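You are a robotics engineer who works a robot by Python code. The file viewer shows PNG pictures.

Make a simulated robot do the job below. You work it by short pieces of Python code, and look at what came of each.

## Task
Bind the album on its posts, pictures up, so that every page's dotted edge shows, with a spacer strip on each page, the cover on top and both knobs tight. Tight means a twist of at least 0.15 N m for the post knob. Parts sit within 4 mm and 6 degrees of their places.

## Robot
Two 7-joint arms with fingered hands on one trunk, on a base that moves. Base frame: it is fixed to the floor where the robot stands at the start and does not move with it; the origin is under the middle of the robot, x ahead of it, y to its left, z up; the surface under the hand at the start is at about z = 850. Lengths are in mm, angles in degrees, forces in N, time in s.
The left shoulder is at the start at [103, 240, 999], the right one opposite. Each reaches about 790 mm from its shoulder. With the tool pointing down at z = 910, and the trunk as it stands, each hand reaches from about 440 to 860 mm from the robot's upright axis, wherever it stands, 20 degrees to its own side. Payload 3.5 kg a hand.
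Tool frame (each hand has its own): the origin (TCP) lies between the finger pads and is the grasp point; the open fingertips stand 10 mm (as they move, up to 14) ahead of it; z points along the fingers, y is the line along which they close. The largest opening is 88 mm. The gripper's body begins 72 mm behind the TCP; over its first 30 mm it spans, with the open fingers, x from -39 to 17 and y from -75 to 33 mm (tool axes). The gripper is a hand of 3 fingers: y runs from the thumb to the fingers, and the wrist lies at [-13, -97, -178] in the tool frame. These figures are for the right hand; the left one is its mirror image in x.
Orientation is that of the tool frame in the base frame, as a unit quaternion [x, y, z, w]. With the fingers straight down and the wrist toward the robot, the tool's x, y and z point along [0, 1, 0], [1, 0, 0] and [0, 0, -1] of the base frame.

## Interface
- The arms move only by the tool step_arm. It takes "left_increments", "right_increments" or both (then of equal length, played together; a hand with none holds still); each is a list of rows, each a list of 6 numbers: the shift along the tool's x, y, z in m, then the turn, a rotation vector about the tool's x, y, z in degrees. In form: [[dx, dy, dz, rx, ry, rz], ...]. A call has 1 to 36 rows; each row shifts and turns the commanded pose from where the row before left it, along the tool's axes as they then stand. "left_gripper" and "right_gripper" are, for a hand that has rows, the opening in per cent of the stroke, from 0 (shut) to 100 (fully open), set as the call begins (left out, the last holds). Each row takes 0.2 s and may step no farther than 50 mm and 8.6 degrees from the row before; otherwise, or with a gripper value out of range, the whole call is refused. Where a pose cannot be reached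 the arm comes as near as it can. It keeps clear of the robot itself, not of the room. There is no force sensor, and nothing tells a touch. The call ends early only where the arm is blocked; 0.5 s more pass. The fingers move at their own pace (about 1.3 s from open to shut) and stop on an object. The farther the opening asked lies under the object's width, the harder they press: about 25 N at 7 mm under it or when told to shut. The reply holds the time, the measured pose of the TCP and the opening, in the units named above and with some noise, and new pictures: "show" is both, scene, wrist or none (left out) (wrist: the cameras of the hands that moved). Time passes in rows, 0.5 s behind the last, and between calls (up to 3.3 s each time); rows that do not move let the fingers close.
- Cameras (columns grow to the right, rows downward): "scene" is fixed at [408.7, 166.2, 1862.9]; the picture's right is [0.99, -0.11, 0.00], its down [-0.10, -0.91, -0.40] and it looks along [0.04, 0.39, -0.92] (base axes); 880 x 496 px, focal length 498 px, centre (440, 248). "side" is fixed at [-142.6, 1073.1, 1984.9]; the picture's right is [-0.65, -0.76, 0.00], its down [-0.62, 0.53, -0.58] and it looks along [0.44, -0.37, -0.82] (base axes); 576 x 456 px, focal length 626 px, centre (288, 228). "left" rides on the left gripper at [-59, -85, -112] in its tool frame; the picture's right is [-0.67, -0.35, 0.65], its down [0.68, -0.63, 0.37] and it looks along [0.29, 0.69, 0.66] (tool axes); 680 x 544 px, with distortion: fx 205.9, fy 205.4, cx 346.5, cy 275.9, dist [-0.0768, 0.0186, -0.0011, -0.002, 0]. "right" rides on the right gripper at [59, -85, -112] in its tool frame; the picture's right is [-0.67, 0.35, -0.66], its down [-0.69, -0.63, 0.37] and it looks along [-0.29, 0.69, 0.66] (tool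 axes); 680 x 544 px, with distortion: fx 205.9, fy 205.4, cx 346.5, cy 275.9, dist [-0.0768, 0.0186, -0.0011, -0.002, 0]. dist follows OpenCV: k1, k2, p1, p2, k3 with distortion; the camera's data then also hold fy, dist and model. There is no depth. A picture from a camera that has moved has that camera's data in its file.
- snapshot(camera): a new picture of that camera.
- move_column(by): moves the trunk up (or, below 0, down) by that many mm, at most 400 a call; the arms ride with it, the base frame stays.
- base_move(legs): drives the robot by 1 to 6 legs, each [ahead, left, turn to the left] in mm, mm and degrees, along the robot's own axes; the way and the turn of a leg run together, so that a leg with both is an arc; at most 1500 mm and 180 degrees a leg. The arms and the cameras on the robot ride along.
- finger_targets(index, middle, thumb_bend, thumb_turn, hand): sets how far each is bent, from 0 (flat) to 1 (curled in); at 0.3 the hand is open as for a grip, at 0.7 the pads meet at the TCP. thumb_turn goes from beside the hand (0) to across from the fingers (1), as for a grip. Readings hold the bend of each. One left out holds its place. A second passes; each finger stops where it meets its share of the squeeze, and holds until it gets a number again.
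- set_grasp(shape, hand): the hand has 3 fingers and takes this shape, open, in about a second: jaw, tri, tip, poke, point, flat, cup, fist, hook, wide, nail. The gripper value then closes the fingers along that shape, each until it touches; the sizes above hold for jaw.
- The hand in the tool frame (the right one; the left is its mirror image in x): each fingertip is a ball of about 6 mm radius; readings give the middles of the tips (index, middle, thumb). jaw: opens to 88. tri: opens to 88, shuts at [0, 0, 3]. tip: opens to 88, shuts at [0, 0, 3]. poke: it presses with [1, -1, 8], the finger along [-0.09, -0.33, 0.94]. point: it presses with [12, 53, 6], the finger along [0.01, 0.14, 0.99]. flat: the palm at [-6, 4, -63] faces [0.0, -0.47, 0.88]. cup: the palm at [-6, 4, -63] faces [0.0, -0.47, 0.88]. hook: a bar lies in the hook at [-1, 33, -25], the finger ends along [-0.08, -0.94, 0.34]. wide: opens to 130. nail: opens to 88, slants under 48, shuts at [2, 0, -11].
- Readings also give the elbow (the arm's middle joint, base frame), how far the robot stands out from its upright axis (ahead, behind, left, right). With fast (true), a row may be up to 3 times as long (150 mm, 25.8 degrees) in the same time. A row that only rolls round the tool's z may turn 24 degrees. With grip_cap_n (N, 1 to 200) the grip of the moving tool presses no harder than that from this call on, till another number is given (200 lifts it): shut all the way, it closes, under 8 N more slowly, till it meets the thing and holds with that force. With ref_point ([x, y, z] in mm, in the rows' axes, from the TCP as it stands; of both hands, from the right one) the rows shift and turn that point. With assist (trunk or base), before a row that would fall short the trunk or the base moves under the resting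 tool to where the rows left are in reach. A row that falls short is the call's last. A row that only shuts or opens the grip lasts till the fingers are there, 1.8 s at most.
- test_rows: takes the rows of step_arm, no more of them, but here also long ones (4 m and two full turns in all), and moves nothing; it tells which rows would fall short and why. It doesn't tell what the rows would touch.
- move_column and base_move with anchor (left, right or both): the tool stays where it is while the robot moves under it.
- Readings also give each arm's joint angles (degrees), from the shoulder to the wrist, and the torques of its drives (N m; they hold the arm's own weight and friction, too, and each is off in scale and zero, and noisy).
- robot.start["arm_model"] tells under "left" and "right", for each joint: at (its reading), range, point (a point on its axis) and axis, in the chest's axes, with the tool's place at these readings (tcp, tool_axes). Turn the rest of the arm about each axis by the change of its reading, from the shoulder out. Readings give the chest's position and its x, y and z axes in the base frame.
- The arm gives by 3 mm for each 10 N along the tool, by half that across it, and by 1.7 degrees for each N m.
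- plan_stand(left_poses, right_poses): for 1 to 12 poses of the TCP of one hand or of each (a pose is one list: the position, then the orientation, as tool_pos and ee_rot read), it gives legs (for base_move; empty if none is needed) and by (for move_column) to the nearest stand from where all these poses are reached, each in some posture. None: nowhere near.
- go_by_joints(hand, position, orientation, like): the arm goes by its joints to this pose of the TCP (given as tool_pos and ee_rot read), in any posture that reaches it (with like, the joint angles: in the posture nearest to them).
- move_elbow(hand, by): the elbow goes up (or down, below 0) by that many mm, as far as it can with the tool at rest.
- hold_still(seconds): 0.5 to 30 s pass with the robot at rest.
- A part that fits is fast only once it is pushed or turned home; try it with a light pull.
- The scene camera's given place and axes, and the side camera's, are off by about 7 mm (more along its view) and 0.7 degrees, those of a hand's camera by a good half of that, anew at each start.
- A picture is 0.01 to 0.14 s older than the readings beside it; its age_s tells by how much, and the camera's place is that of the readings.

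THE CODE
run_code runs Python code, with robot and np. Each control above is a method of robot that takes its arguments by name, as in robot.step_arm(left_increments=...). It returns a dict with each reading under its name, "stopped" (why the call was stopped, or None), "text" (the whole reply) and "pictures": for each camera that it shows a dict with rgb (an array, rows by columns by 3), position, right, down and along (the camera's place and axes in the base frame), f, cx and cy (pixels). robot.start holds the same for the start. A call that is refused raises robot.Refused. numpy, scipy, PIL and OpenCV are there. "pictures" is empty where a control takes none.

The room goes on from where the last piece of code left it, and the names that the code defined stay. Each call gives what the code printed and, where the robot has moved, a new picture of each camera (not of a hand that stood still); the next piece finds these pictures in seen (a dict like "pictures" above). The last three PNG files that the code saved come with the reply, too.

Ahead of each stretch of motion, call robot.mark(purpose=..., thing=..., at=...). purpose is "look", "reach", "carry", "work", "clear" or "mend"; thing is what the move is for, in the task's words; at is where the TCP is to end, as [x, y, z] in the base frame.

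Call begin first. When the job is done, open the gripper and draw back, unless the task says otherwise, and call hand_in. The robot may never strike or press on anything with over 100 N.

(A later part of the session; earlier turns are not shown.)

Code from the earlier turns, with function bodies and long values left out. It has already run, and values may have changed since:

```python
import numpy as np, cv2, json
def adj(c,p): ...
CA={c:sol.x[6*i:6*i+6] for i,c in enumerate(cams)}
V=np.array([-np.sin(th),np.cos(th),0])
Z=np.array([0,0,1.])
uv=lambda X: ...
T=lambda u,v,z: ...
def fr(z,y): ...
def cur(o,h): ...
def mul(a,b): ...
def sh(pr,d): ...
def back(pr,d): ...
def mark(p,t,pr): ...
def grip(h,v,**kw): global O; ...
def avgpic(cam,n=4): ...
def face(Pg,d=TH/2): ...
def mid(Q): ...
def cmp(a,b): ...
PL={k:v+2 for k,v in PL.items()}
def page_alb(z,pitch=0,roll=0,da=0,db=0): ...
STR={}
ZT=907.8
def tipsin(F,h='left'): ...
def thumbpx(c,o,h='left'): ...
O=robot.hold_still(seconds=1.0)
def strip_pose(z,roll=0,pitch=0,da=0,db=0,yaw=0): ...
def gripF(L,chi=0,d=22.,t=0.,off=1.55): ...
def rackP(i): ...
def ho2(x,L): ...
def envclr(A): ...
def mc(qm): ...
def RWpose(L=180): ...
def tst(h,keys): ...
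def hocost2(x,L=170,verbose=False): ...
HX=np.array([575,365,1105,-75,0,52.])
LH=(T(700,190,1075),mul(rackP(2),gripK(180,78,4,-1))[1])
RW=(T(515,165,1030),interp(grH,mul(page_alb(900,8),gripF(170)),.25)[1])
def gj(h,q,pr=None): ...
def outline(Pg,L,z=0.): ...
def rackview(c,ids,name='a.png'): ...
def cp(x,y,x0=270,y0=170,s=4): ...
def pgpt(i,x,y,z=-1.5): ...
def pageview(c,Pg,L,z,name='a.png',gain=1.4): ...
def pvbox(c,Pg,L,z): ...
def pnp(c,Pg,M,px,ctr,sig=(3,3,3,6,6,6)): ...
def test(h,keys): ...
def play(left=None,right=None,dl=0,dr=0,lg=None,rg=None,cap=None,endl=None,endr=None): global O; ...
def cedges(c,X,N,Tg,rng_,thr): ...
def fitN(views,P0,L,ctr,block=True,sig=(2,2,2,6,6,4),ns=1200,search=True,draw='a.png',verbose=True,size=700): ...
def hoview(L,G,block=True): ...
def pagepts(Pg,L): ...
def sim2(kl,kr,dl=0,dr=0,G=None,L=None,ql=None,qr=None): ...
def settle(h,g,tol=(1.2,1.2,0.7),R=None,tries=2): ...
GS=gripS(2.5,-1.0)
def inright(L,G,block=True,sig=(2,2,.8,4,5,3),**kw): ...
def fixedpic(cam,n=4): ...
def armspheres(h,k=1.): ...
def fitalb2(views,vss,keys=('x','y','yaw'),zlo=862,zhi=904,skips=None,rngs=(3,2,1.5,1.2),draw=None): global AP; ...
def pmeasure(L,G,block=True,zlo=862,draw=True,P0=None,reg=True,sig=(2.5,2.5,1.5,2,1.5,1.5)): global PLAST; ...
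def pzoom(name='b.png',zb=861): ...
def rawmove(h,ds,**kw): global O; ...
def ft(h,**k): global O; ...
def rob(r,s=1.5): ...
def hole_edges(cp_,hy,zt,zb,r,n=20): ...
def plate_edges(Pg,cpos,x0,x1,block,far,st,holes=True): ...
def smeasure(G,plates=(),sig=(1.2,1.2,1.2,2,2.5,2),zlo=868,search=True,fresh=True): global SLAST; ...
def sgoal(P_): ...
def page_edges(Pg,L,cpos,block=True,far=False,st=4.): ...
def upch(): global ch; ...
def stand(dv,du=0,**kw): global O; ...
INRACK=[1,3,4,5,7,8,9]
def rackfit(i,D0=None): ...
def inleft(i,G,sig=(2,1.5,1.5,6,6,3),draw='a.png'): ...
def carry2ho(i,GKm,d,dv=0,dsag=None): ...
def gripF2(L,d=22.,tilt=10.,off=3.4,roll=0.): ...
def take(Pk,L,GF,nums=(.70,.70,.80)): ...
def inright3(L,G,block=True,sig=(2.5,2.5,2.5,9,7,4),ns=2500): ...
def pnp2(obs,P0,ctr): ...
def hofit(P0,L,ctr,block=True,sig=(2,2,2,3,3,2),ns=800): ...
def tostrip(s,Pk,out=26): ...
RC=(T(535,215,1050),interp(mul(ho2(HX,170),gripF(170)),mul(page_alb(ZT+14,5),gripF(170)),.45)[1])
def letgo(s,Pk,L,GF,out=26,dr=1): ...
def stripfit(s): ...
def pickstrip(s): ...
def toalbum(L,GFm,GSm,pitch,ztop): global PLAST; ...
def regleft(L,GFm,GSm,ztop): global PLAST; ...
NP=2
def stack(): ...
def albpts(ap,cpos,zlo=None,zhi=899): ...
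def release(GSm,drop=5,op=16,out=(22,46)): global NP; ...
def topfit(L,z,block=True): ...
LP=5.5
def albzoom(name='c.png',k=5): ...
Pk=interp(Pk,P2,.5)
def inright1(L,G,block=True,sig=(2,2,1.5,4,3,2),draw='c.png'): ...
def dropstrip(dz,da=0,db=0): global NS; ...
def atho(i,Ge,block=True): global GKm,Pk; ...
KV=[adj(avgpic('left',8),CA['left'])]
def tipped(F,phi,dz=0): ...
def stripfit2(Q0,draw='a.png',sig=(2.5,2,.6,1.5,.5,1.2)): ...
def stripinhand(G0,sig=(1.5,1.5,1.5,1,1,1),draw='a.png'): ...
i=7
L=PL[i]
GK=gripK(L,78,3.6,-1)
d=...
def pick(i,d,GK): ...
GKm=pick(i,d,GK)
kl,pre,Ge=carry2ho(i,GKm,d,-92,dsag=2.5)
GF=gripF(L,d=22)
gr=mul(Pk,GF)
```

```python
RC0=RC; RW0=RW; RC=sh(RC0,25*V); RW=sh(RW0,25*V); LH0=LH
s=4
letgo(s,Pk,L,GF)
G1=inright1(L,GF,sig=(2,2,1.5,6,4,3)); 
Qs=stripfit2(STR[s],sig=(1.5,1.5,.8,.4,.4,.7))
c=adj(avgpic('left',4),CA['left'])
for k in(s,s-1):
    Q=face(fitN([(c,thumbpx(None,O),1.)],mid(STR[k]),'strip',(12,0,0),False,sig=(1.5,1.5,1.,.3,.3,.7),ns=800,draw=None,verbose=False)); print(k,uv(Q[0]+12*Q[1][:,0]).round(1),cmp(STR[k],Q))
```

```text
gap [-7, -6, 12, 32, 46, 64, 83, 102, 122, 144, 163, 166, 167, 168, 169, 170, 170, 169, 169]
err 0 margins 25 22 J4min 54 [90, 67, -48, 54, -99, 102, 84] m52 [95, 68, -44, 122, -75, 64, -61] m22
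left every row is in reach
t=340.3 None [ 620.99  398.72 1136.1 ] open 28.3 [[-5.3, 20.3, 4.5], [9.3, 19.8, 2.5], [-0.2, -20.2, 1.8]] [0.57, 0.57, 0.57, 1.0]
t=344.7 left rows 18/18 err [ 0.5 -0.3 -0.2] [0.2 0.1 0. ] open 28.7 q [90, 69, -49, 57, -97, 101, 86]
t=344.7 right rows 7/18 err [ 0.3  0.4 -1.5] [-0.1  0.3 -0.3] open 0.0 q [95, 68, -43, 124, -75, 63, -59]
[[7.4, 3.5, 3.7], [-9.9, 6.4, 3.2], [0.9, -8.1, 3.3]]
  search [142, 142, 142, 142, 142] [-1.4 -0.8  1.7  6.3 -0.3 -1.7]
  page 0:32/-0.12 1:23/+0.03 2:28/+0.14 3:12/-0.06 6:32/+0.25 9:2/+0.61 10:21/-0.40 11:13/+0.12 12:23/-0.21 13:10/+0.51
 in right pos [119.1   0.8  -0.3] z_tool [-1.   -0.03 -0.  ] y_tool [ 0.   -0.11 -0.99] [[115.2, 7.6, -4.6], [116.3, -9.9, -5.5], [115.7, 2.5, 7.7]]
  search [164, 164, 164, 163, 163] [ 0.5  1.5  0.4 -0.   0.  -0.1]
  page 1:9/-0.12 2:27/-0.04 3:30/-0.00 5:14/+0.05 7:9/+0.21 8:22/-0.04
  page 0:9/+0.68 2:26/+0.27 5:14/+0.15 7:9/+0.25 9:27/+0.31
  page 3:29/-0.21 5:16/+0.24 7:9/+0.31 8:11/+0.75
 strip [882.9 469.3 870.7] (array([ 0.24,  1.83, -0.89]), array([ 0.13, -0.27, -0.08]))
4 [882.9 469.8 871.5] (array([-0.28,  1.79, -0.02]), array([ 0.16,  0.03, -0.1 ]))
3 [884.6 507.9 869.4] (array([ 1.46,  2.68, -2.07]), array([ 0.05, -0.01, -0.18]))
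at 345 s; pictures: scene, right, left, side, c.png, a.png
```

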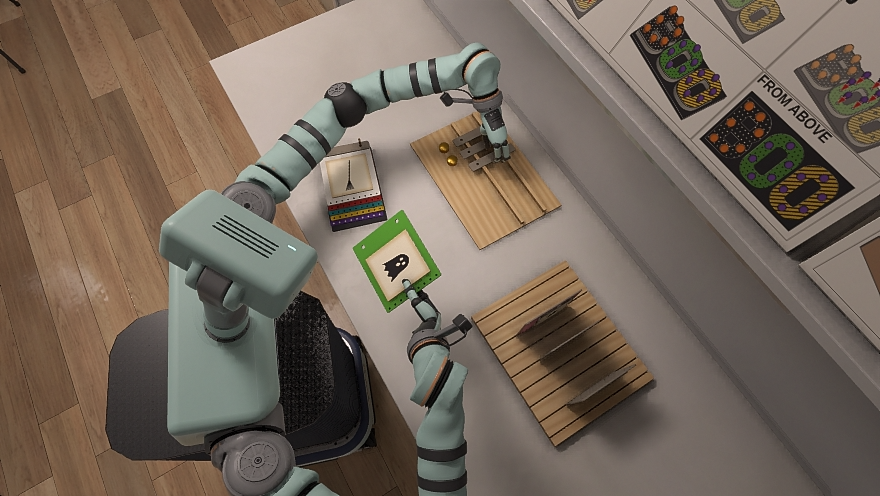

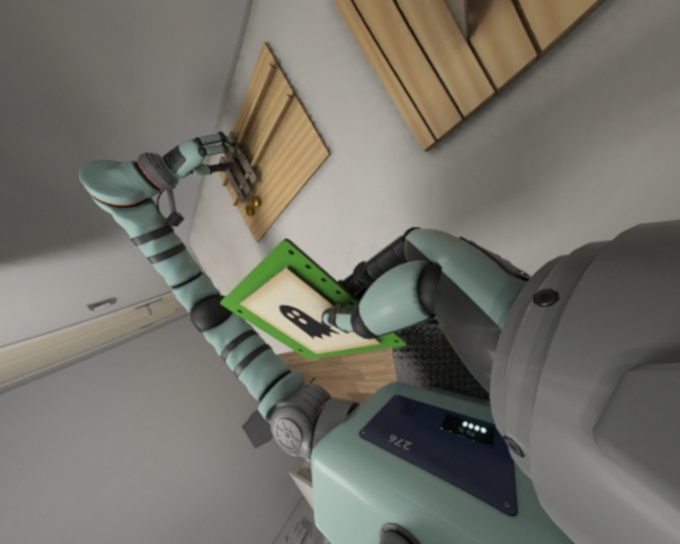

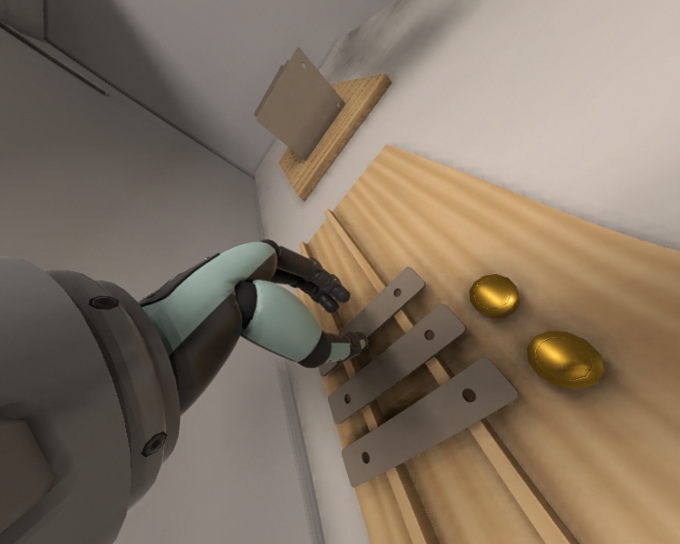

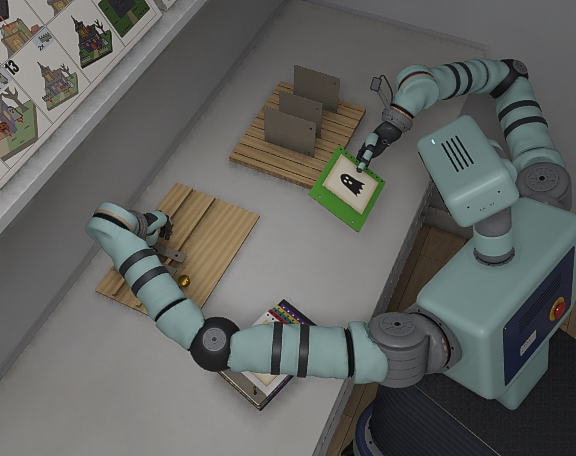

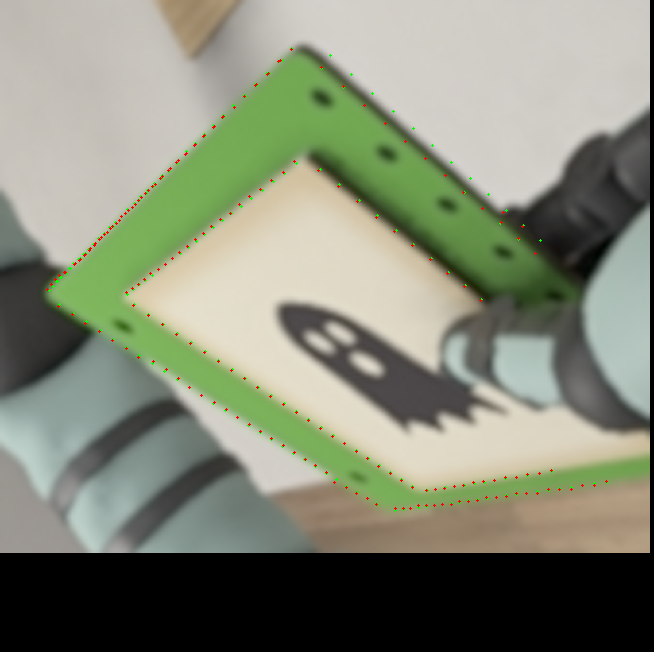

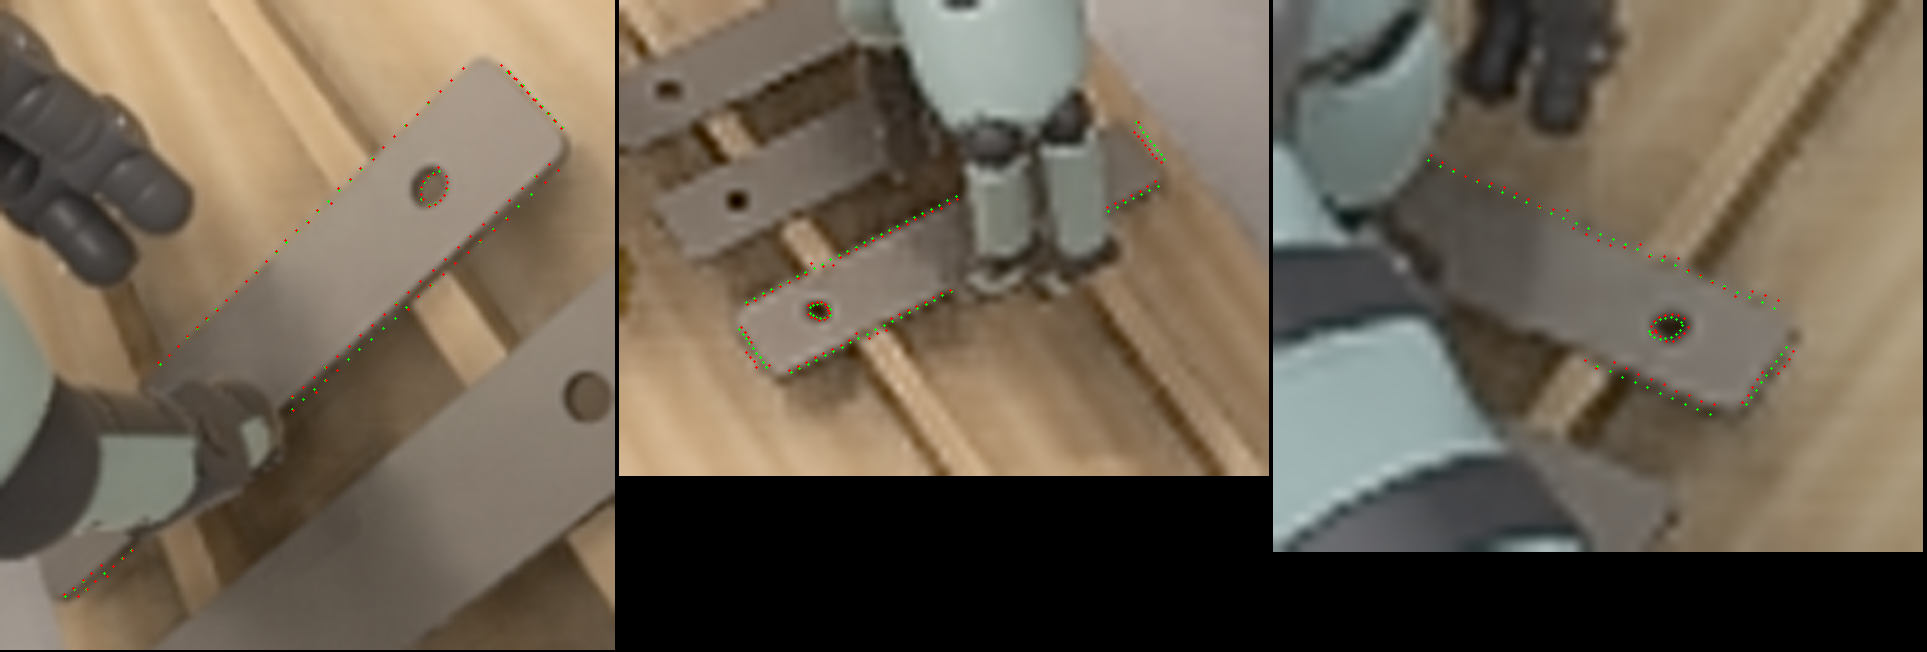

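```python
def flatstrip(u,v,Q): R_=fr(Z,Q[1][:,1]); return T(u,v,871.5)-12*R_[:,0],R_
def downstrip(Qs):
    gs=mul(Qs,GS); gs=(np.r_[gs[0][:2],872.1],gs[1]); mark('reach','spacer strip',gs); play(left=[(gs,11,5)]); print(uv(cur(O,'left')[0]),tipsin(Qs))
    c=adj(avgpic('left',5),CA['left']); 
    Q=face(fitN([(c,thumbpx(None,O),1.)],mid(STR[s-1] if s>2 else Qs),'strip',(12,0,0),False,sig=(1.5,1.5,1.5,.3,.3,.7),ns=1200,draw=None,verbose=False)); print('neighbour face below TCP',(cur(O,'left')[0]-Q[0]-12*Q[1][:,0])[2].round(2),'(good: 1.5..1.8)')
    Q2=stripfit2(Qs,sig=(1.2,1.2,.6,.5,.5,.7)); print(tipsin(Q2)); return gs
def liftstrip():
    grip('left',0,grip_cap_n=7); a=cur(O,'left'); tips=np.array(O['left_fingertips']); gapy=tips[:2,1].mean()-tips[2,1]; print('gap',gapy)
    if gapy>28.5:
        mark('carry','spacer strip',mul(strip_pose(915,da=-72,db=80),GS)); play(left=[(sh(a,16*Z),8,5)]); print(O['left_fingertips'])
        return stripinhand(GS,sig=(1,1.5,1,4,3,4))
Qs=flatstrip(882.7,469.6,Qs); gs=downstrip(Qs)
```

```text
t=345.8 left rows 4/4 err [-0.6  1.2  0.8] [ 0.   0.1 -0. ] open 28.7 q [87, 68, -48, 57, -96, 99, 85]
[879.93 470.84 872.9 ] [[31.1, -7.9, -3.3], [30.6, 6.6, -0.7], [-9.4, -2.9, -0.4]]
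neighbour face below TCP 1.04 (good: 1.5..1.8)
  search [163, 163, 163, 163, 163] [-0.2  0.  -0.1 -0.2 -0.3  0.7]
  page 1:9/+0.06 2:14/-0.13 3:22/+0.53 5:11/-0.06 7:9/+0.43 8:18/+0.38
  page 0:5/+0.43 2:24/+0.24 5:14/+0.07 7:9/+0.29 9:27/+0.31
  page 3:23/+0.09 5:16/+0.07 7:9/-0.74 8:16/+0.35
 strip [882.6 469.1 871. ] (array([ 0.48, -0.17, -0.29]), array([-0.34,  0.83,  0.52]))
[[30.6, -8.0, -2.7], [30.2, 6.5, 0.1], [-9.9, -2.7, -0.3]]
at 346 s; pictures: scene, left, side, a.png
```

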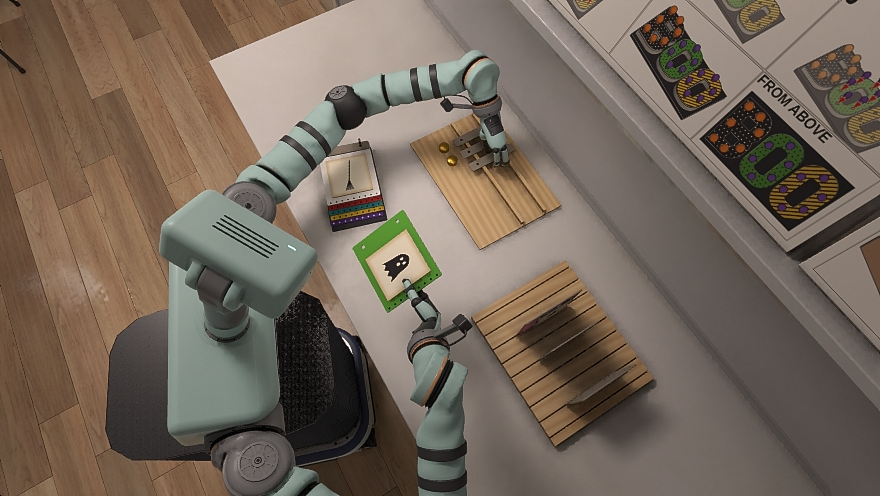

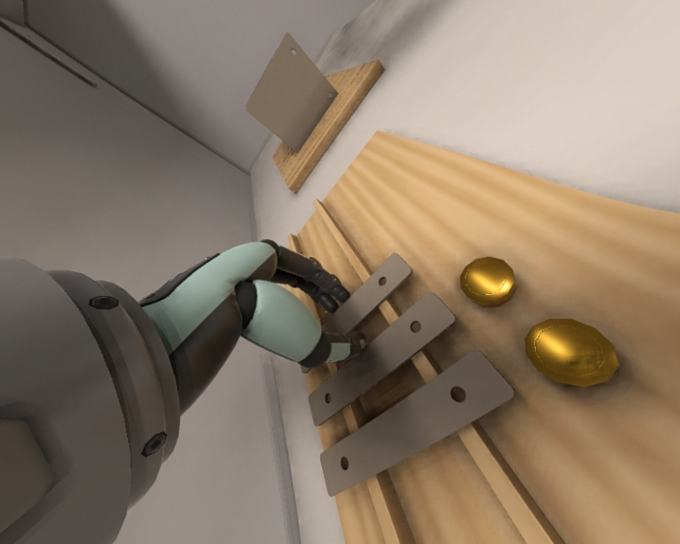

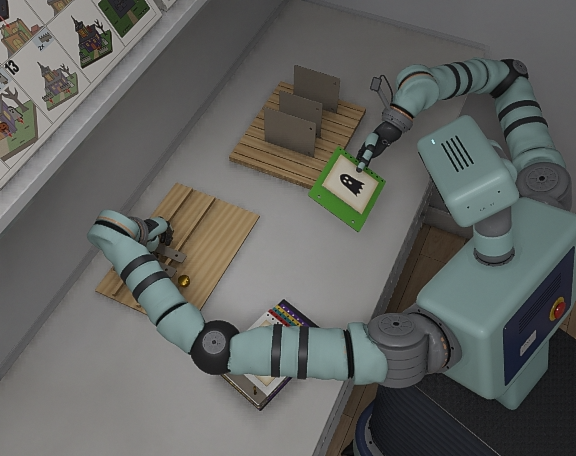

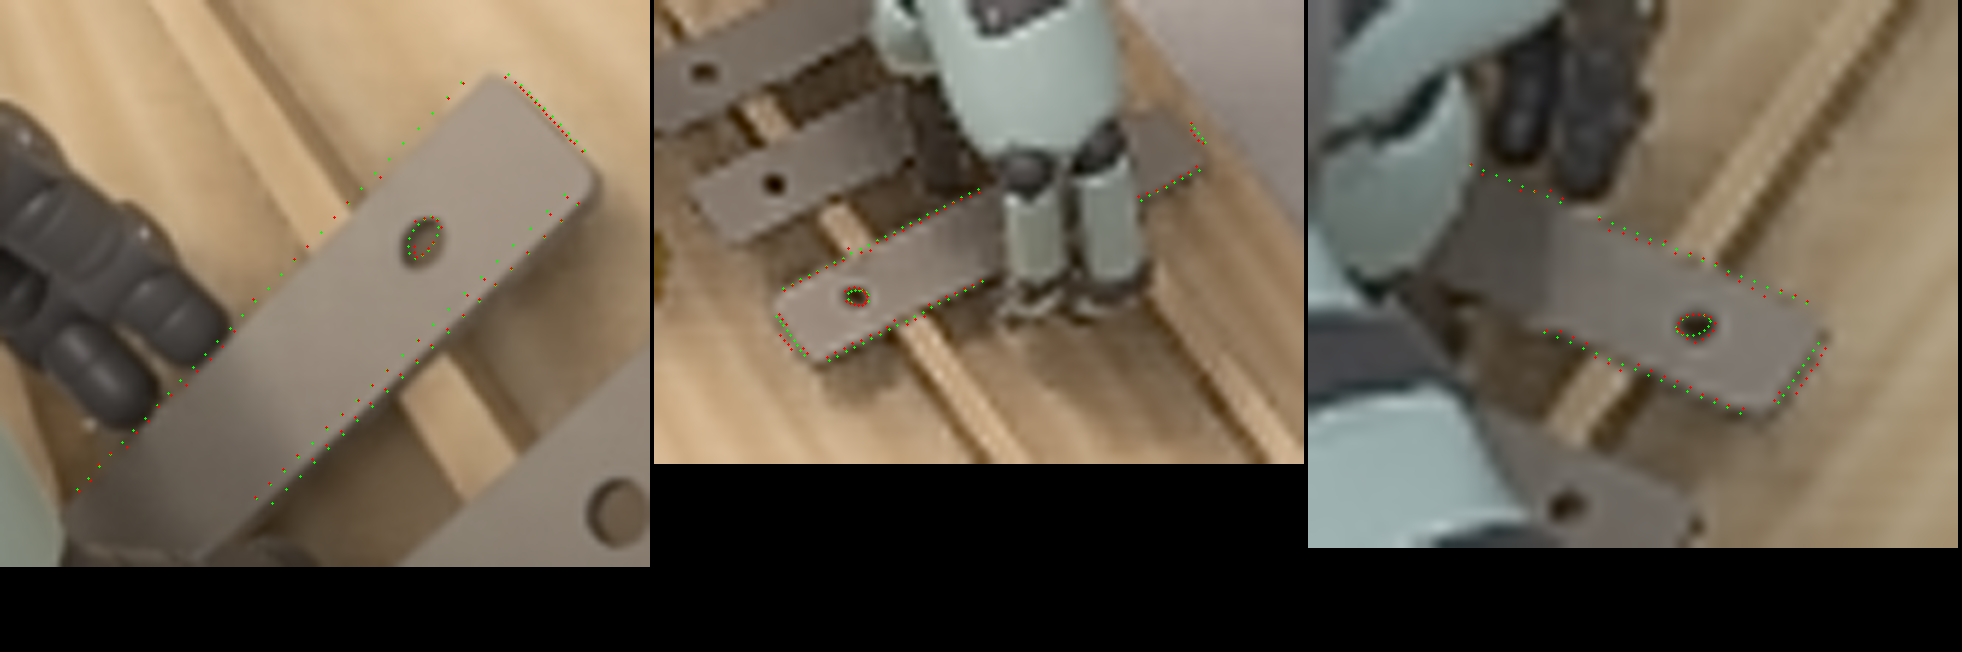

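```python
GSm=liftstrip()
G2=inright1(L,G1,draw=None); print(O['right_fingertips'])
```

```text
t=346.9 None [879.92 471.06 873.  ] open 19.5 [[-4.8, 13.8, 3.4], [8.8, 15.4, 3.8], [0.4, -15.5, 1.2]] [0.63, 0.62, 0.6, 1.0]
gap 30.1
t=348.2 left rows 4/4 err [-0.2  0.4 -0.3] [0. 0. 0.] open 18.0 q [89, 69, -49, 56, -97, 100, 85]
[[-5.6, 13.0, 2.6], [8.9, 13.5, 3.4], [-0.2, -16.7, 1.9]]
  search [69, 69, 69, 67, 67] [-0.3 -0.5  0.  -0.  -3.  -0.3]
  page 1:9/-0.32 2:20/-0.03 3:31/+0.03 5:14/+0.04 7:9/+0.19 8:15/+0.07
pos [12.3 -1.2  0.1] z_tool [ 0.01  0.03 -1.  ] y_tool [1.   0.03 0.01] [[25.5, -6.2, -2.6], [25.6, 8.3, -2.9], [-4.3, -1.8, -2.0]]
  search [161, 161, 161, 160, 160] [-0.7 -0.2 -0.4 -2.2 -0.7  1.8]
  page 0:33/+0.07 1:26/-0.02 2:28/+0.13 3:12/-0.03 6:33/+0.08 9:1/+1.05 10:21/-0.46 11:14/+0.27 12:23/-0.26 13:9/+0.47
 in right pos [118.7   0.7  -0. ] z_tool [-1.    0.    0.01] y_tool [-0.01 -0.08 -1.  ] [[114.6, 7.8, -4.0], [116.4, -9.5, -5.8], [116.2, 2.6, 7.9]]
[[7.4, 3.4, 4.1], [-9.7, 6.6, 2.3], [1.2, -8.0, 2.6]]
at 348 s; pictures: scene, left, side, a.png
```

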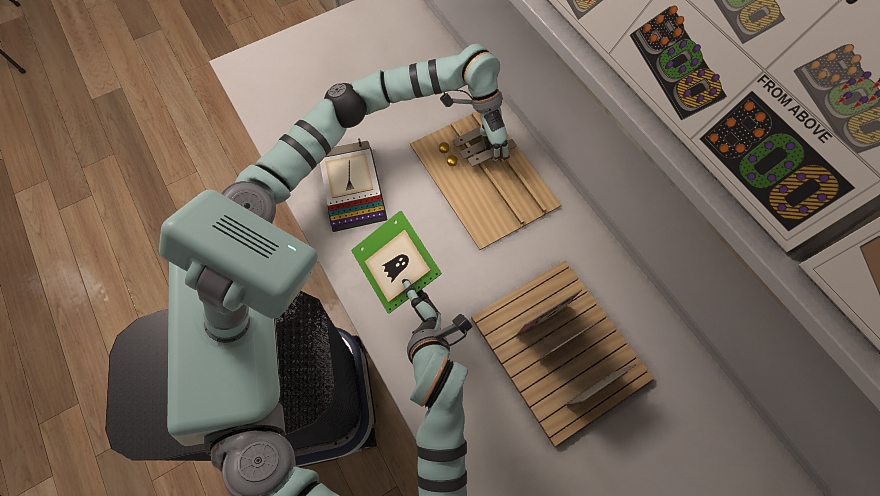

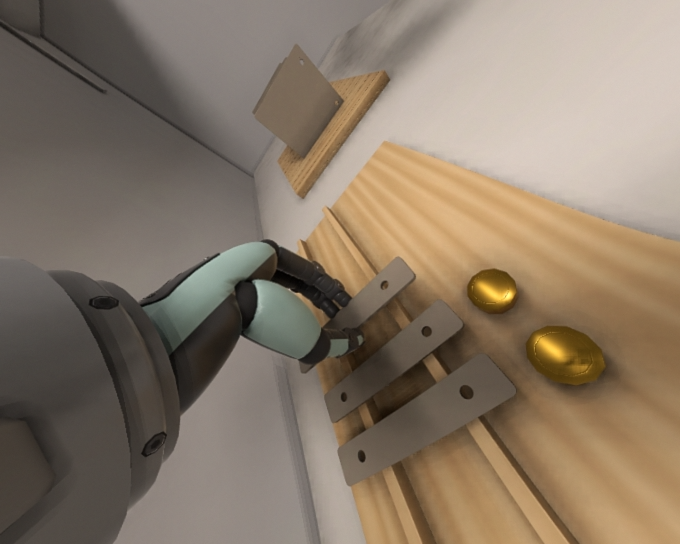

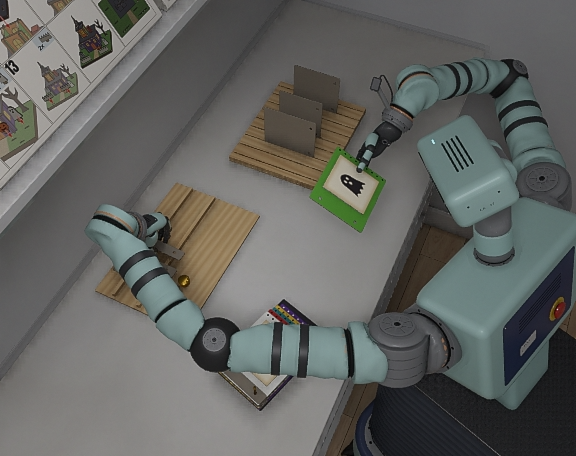

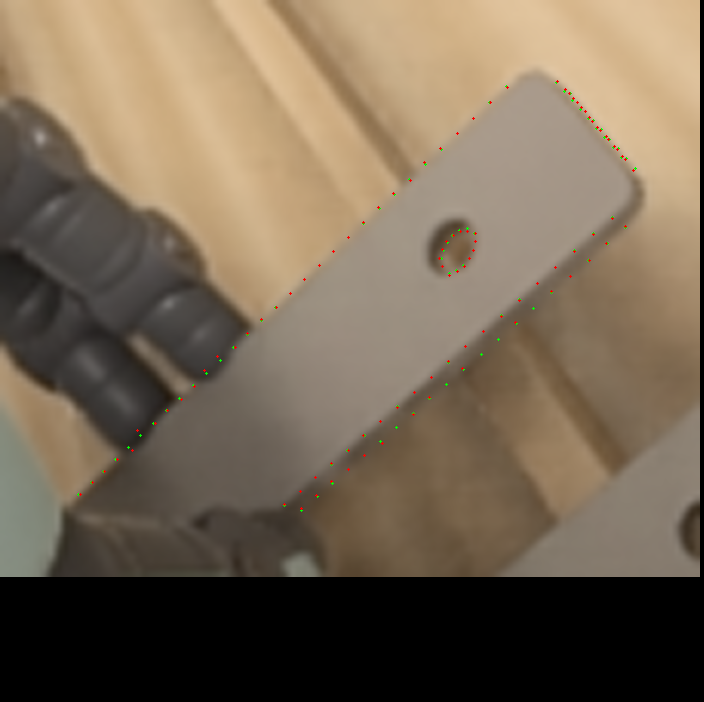

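```python
KV.append(adj(avgpic('left',8),CA['left']))
GFm=G2
_=toalbum(L,GFm,GSm,7,854+LP*NP)
GFm=pmeasure(L,GFm,reg=False,draw=True,sig=(2.5,2.5,3,4,2,1.5)); print(O['right_fingertips'])
```

```text
gap [167, 166, 155, 138, 122, 108, 99, 93, 93, 99, 96, 93]
err 0 margins 26 18 J4min 56 [58, 121, -54, 86, -58, 105, 43] m26 [118, 23, -67, 110, -111, 57, 14] m34
t=350.9 left rows 11/11 err [ 0.2 -0.  -0.8] [-0.3 -0.4  0.2] open 18.0 q [59, 122, -55, 87, -57, 105, 43]
t=350.9 right rows 10/11 err [-1.5 -0.3  1.6] [0.2 0.1 0. ] open 0.0 q [118, 23, -67, 112, -112, 58, 15]
  alb 0:26/-0.12 4:11/+0.16 5:11/+0.21 6:11/+0.17 7:11/+0.25 8:9/-0.14 9:9/-0.01 cam [-0.46  0.94  0.31  0.01 -0.09 -0.05]
  alb 2:2/+0.02 cam [ 0. -0.  0.  0.  0.  0.]
  alb 1:56/+0.01 3:4/-0.07 cam [ 0.    0.01 -0.   -0.    0.   -0.  ]
  album shift [-0.36 -0.26] yaw 0.11
  search [480, 480, 480, 480, 479] [-1.7  6.3 -0.9  2.8  0.1 -1.6]
  page 0:33/-0.29 1:33/-0.14 2:28/-0.27 3:24/+0.19 8:28/+0.63 10:21/-0.09 11:21/+0.07 12:23/-0.04 13:17/-0.37
  page 1:33/+0.25 2:28/+0.14 4:14/+0.24 5:14/+0.18 6:33/-0.37 9:19/+0.72 10:21/-0.14 11:21/+0.42 12:23/+0.13 13:16/+0.42
  page 0:33/+0.39 3:19/-0.00 4:16/-0.13 5:18/+0.19 7:33/-0.30 8:28/+0.08 10:21/+0.44 11:21/-0.01 12:23/-0.02 13:15/+0.61
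 near [ 73.42   5.52 955.62]  far [ 75.63   5.39 959.71] pitch 6.4 roll -2.9
  pos [120.5  -2.5   1.8] z_tool [-1.   -0.03  0.  ] y_tool [ 0.   -0.13 -0.99]
[[7.4, 3.4, 4.1], [-9.6, 7.0, 2.1], [1.2, -8.0, 2.6]]
at 351 s; pictures: scene, right, left, side, b.png, a.png
```

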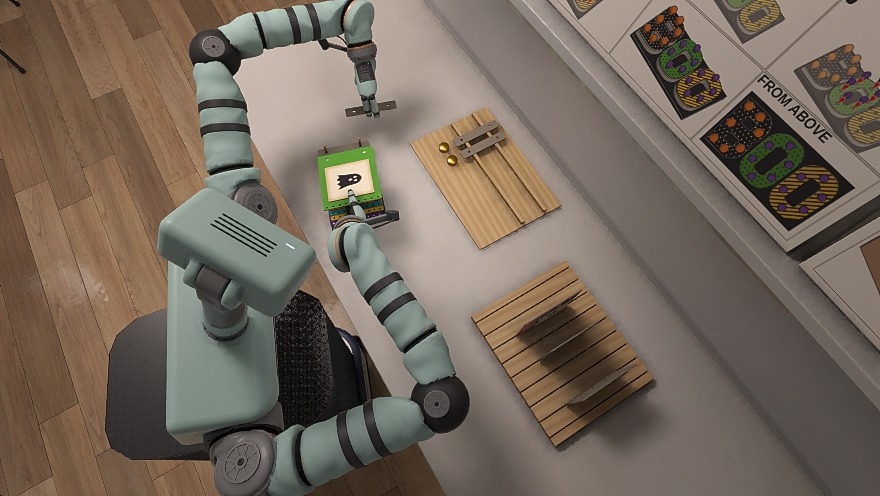

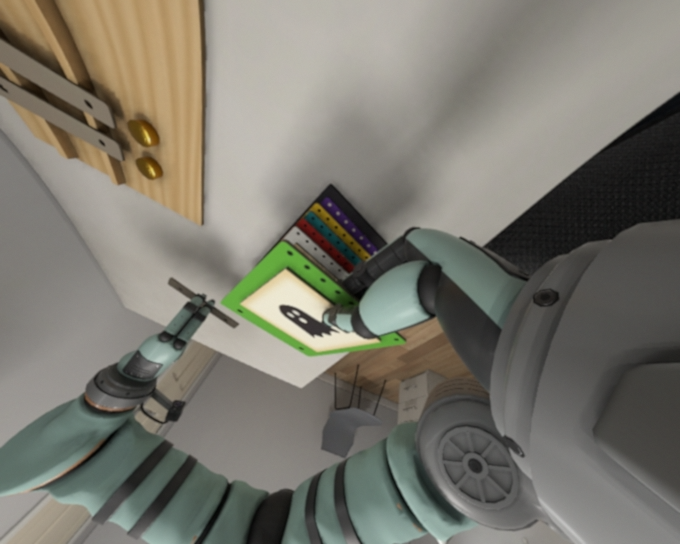

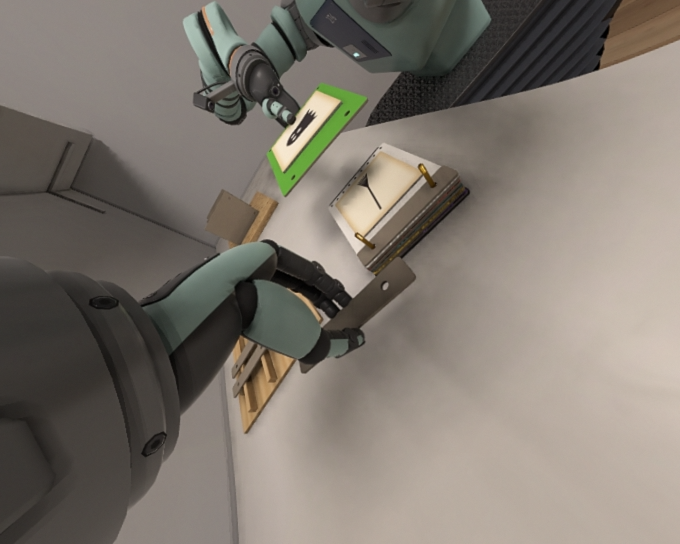

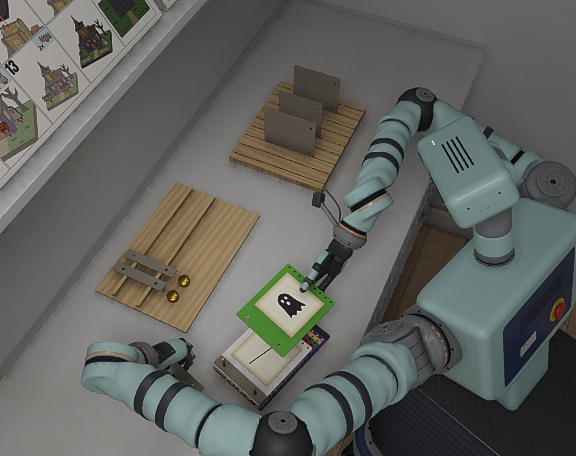

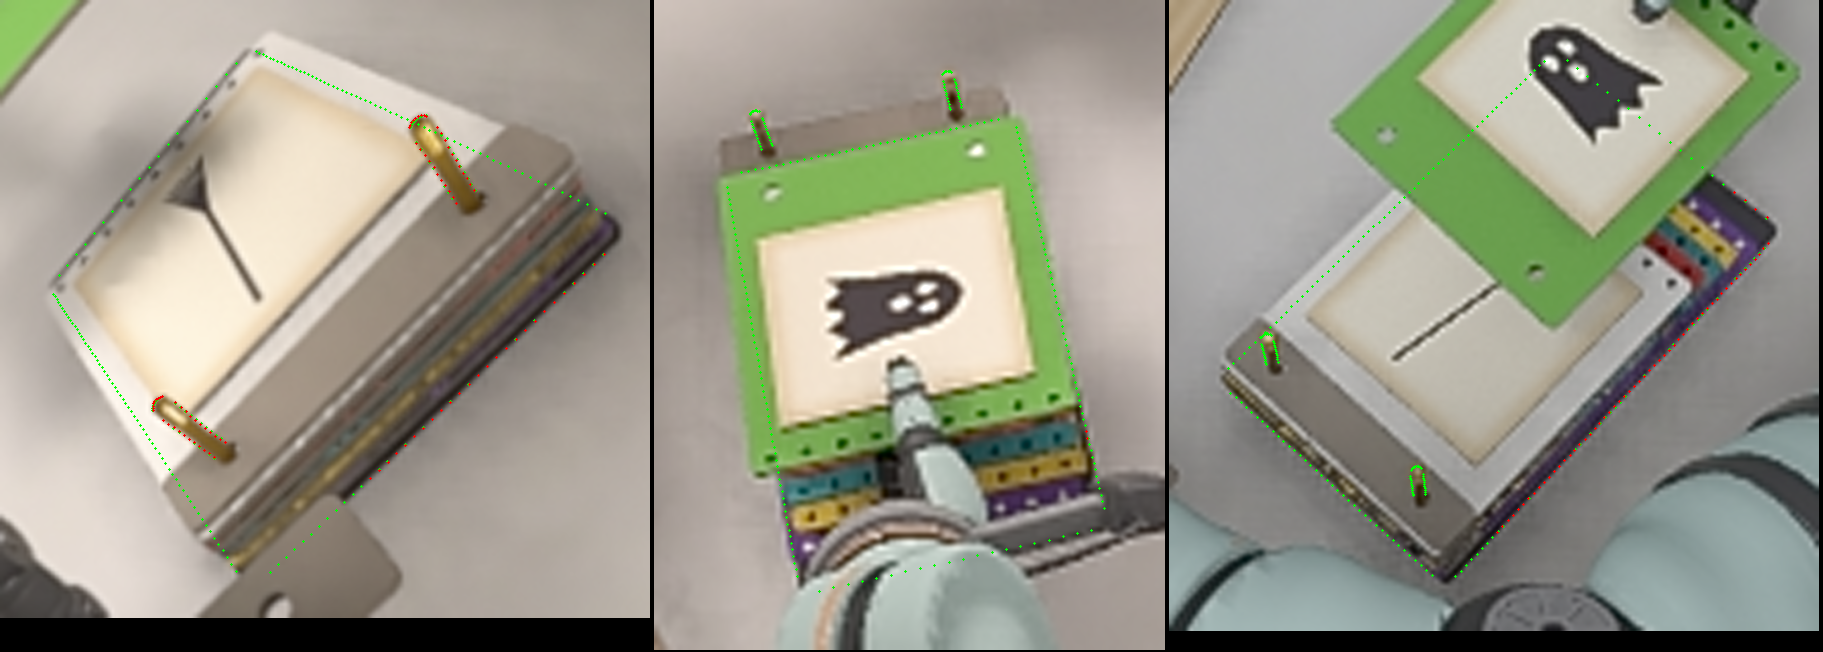

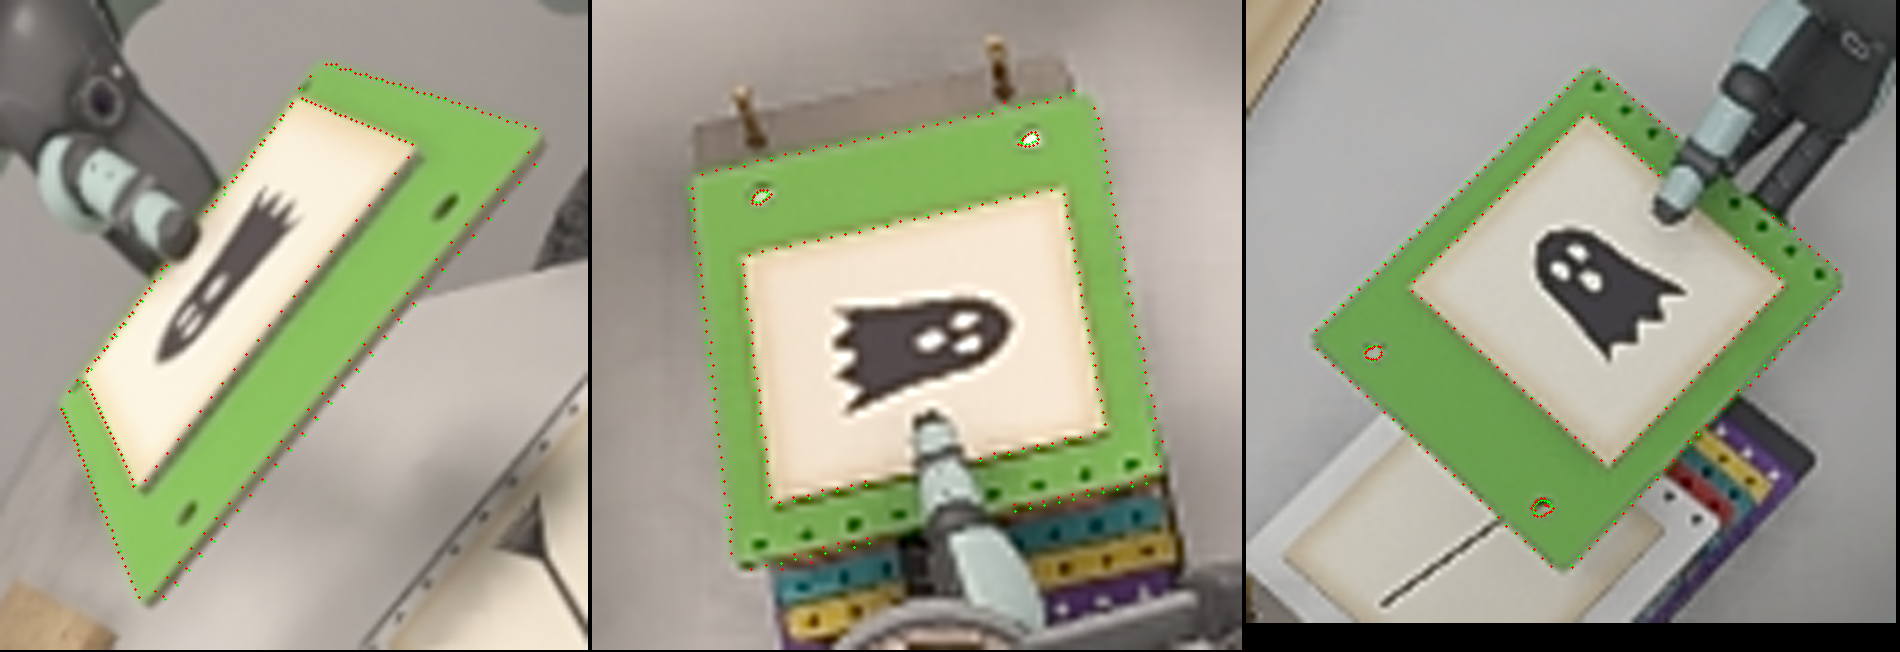

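```python
zu=854+LP*NP
kk=[(mul(page_alb(ZT+16,7,da=12),GFm),28,5),(mul(page_alb(ZT+5,7),GFm),12,4)]
if test('right',kk+[mul(page_alb(zu+3.5,13.5),GFm)]):
    play(right=kk); print(O['right_fingertips'])
    GFm=pmeasure(L,GFm,reg=False); pzoom(zb=883)
```

```text
right every row is in reach
t=352.5 right rows 6/6 err [ 0.4 -0.5 -0.5] [ 0.  -0.  -0.3] open 0.0 q [116, 9, -70, 95, -111, 54, 10]
[[4.9, 5.1, 4.0], [-9.2, 5.5, 2.8], [1.4, -7.9, 1.6]]
  search [507, 507, 506, 498, 498] [ 1.3 -2.1  3.4 -6.7  1.7  0.5]
  page 0:33/-0.17 1:33/-0.09 2:28/-0.34 3:24/-0.11 4:9/+0.11 5:10/+0.45 8:23/+0.45 10:21/+0.02 11:21/+0.28 12:23/-0.26 13:18/+0.02
  page 0:33/-0.17 1:33/+0.01 2:28/-0.14 4:14/-0.01 5:14/+0.04 9:18/+0.06 10:21/+0.12 11:21/+0.19 12:23/-0.17 13:15/+0.64
  page 0:33/+0.28 3:19/+0.11 4:14/+0.08 5:16/+0.26 7:33/-0.44 8:28/+0.30 10:21/+0.38 11:21/-0.09 12:23/-0.05 13:15/+0.68
 near [  1.46  -1.93 920.25]  far [  0.83  -2.32 912.45] pitch 4.8 roll 5.6
  pos [119.1  -1.9   1.8] z_tool [-1.   -0.01 -0.04] y_tool [ 0.04 -0.03 -1.  ]
at 352 s; pictures: scene, right, side, a.png, b.png
```

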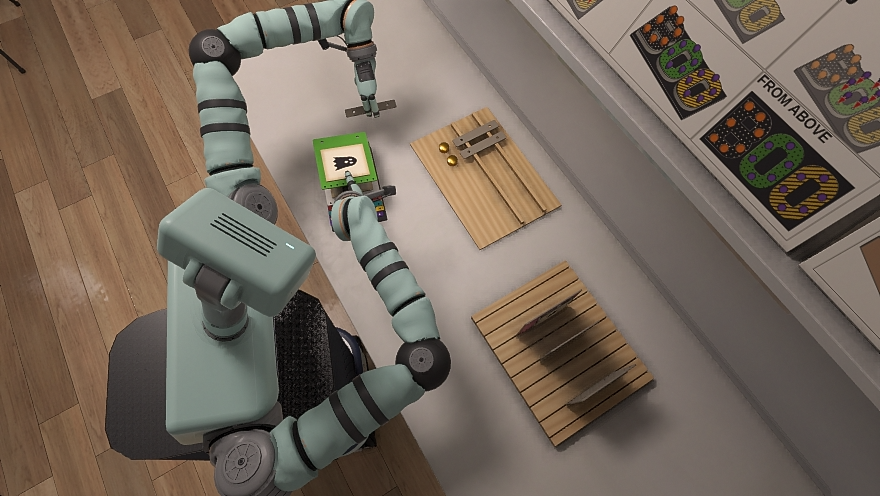

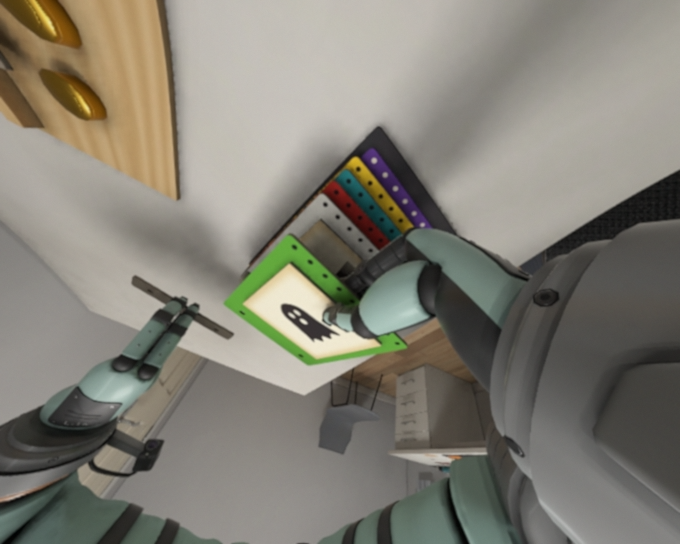

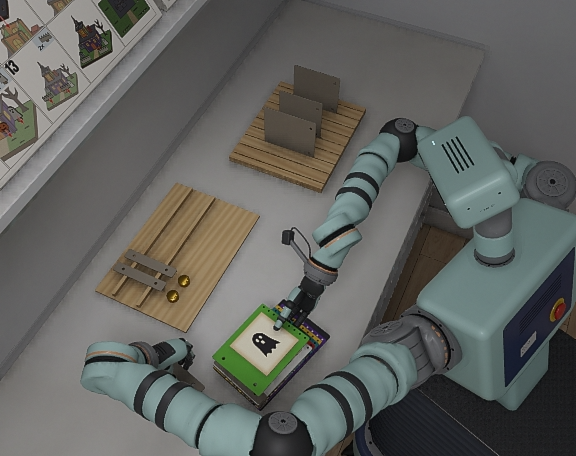

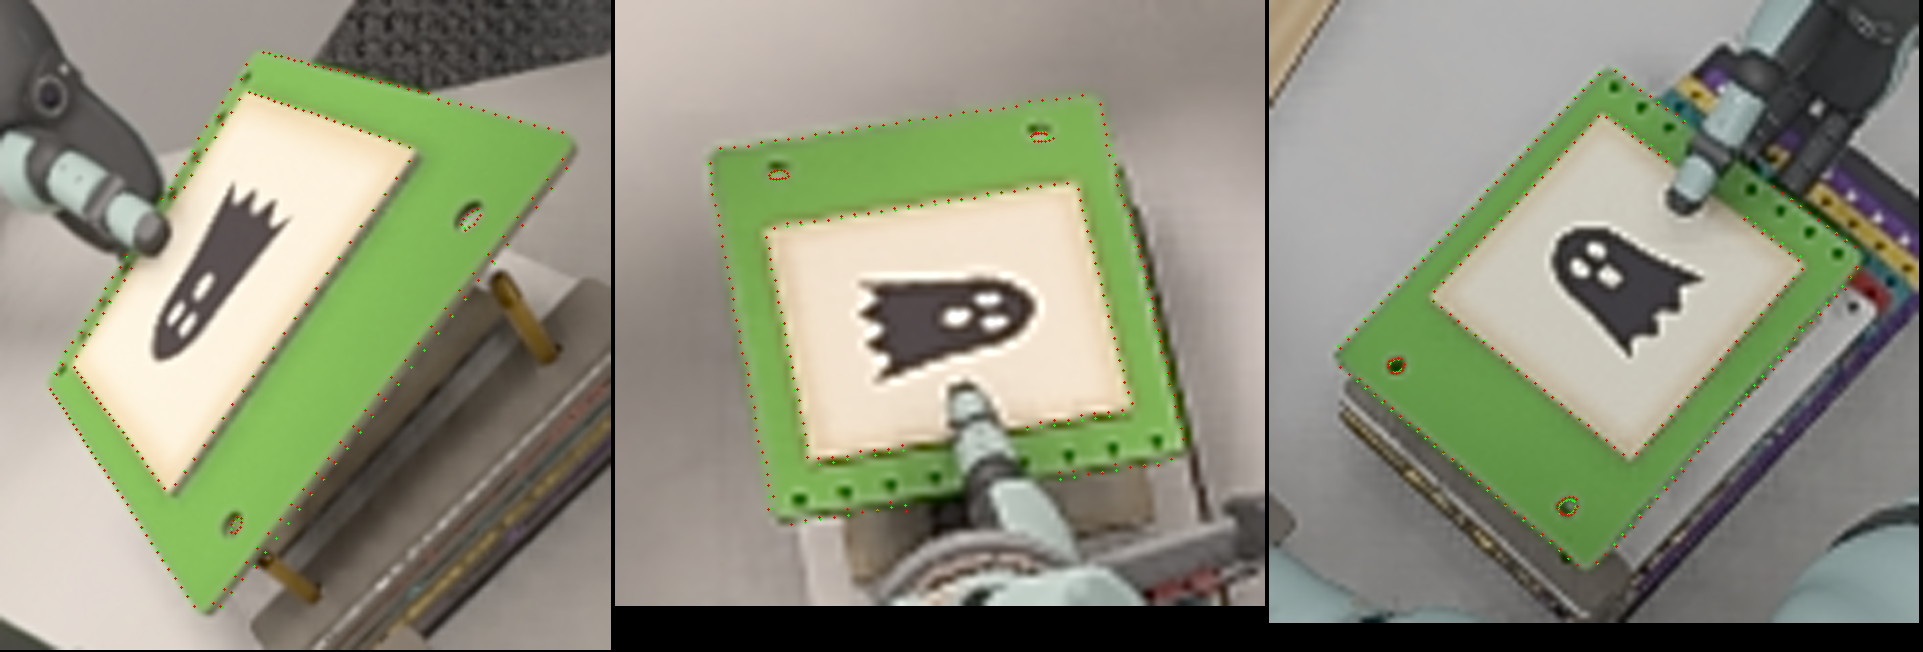

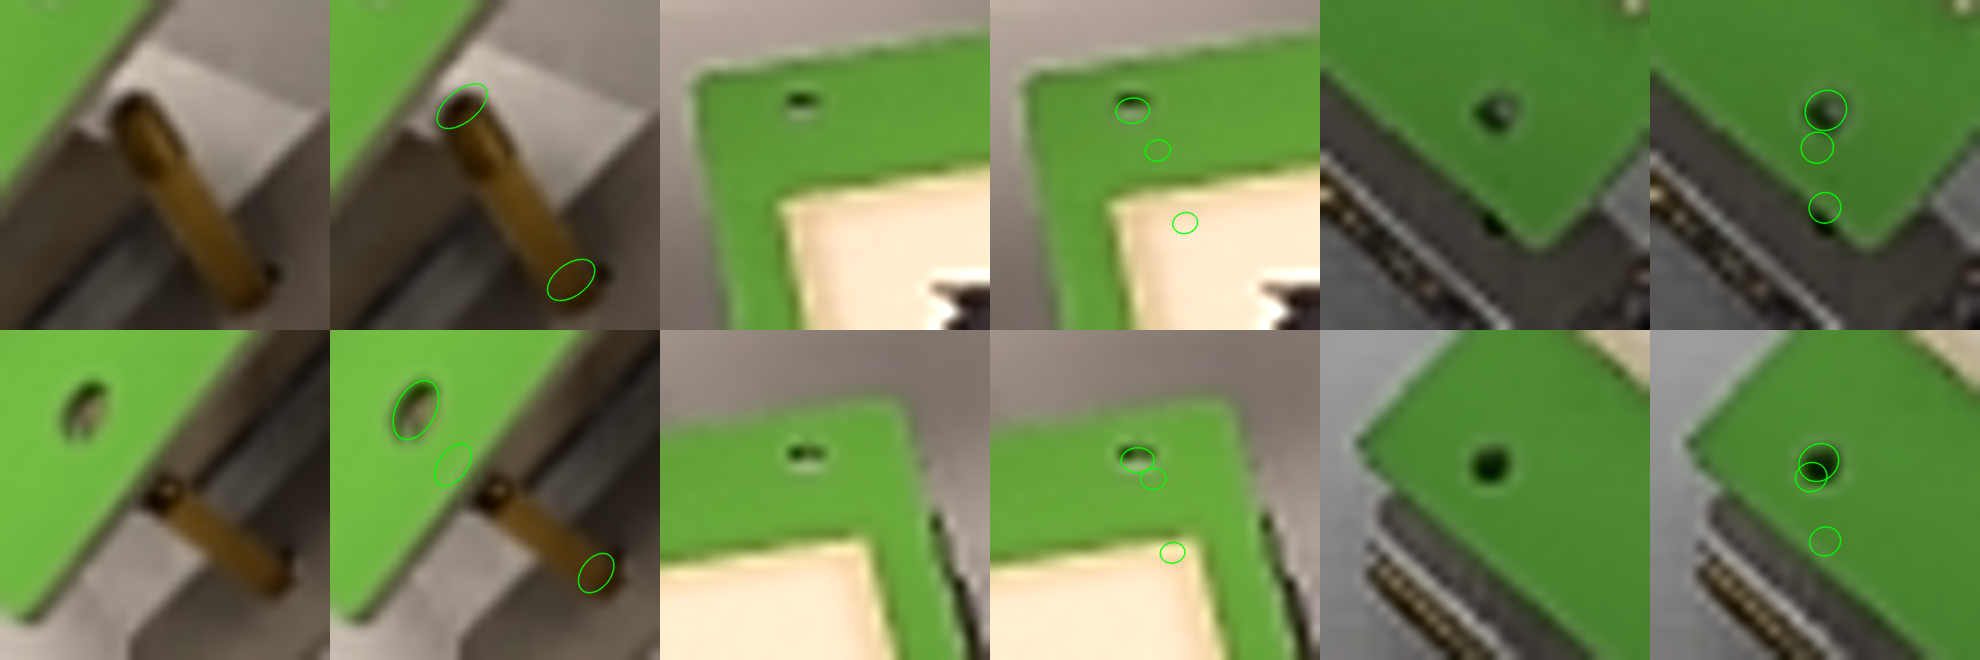

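```python
play(right=[(mul(page_alb(ZT+2.2,6.5),GFm),5,2.5)]); print(O['right_fingertips'])
GFm=pmeasure(L,GFm,reg=False,draw=False,sig=(2.5,2.5,2,3,1.5,1.5)); pzoom(zb=883)
```

```text
t=353.6 right rows 4/4 err [1.4 1.3 2. ] [-0.1  0.1  0.2] open 0.0 q [120, 8, -72, 96, -115, 56, 12]
[[4.9, 5.1, 4.0], [-9.2, 5.5, 2.8], [1.4, -7.9, 1.6]]
  search [536, 535, 535, 535, 535] [ 0.7 -1.3 -0.7  0.1  0.   0.1]
  page 0:33/-0.20 1:33/-0.09 2:28/-0.37 3:24/-0.19 4:12/+0.05 5:12/+0.38 8:28/+0.19 10:21/-0.03 11:21/+0.30 12:23/-0.28 13:19/+0.03
  page 0:32/-0.02 1:33/+0.05 2:28/-0.09 4:14/+0.03 5:12/+0.15 9:14/+0.02 10:21/+0.02 11:21/+0.21 12:23/-0.19 13:15/+0.58
  page 0:33/+0.29 3:19/+0.11 4:16/+0.17 5:16/+0.04 7:33/-0.22 8:28/+0.20 10:21/+0.34 11:21/+0.03 12:23/-0.04 13:14/+0.68
 near [ -0.75  -0.22 911.34]  far [ -0.86  -0.22 911.29] pitch 6.3 roll 0.0
  pos [118.4  -0.8   2.9] z_tool [-1.   -0.01 -0.04] y_tool [ 0.04 -0.03 -1.  ]
at 354 s; pictures: scene, right, side, b.png
```

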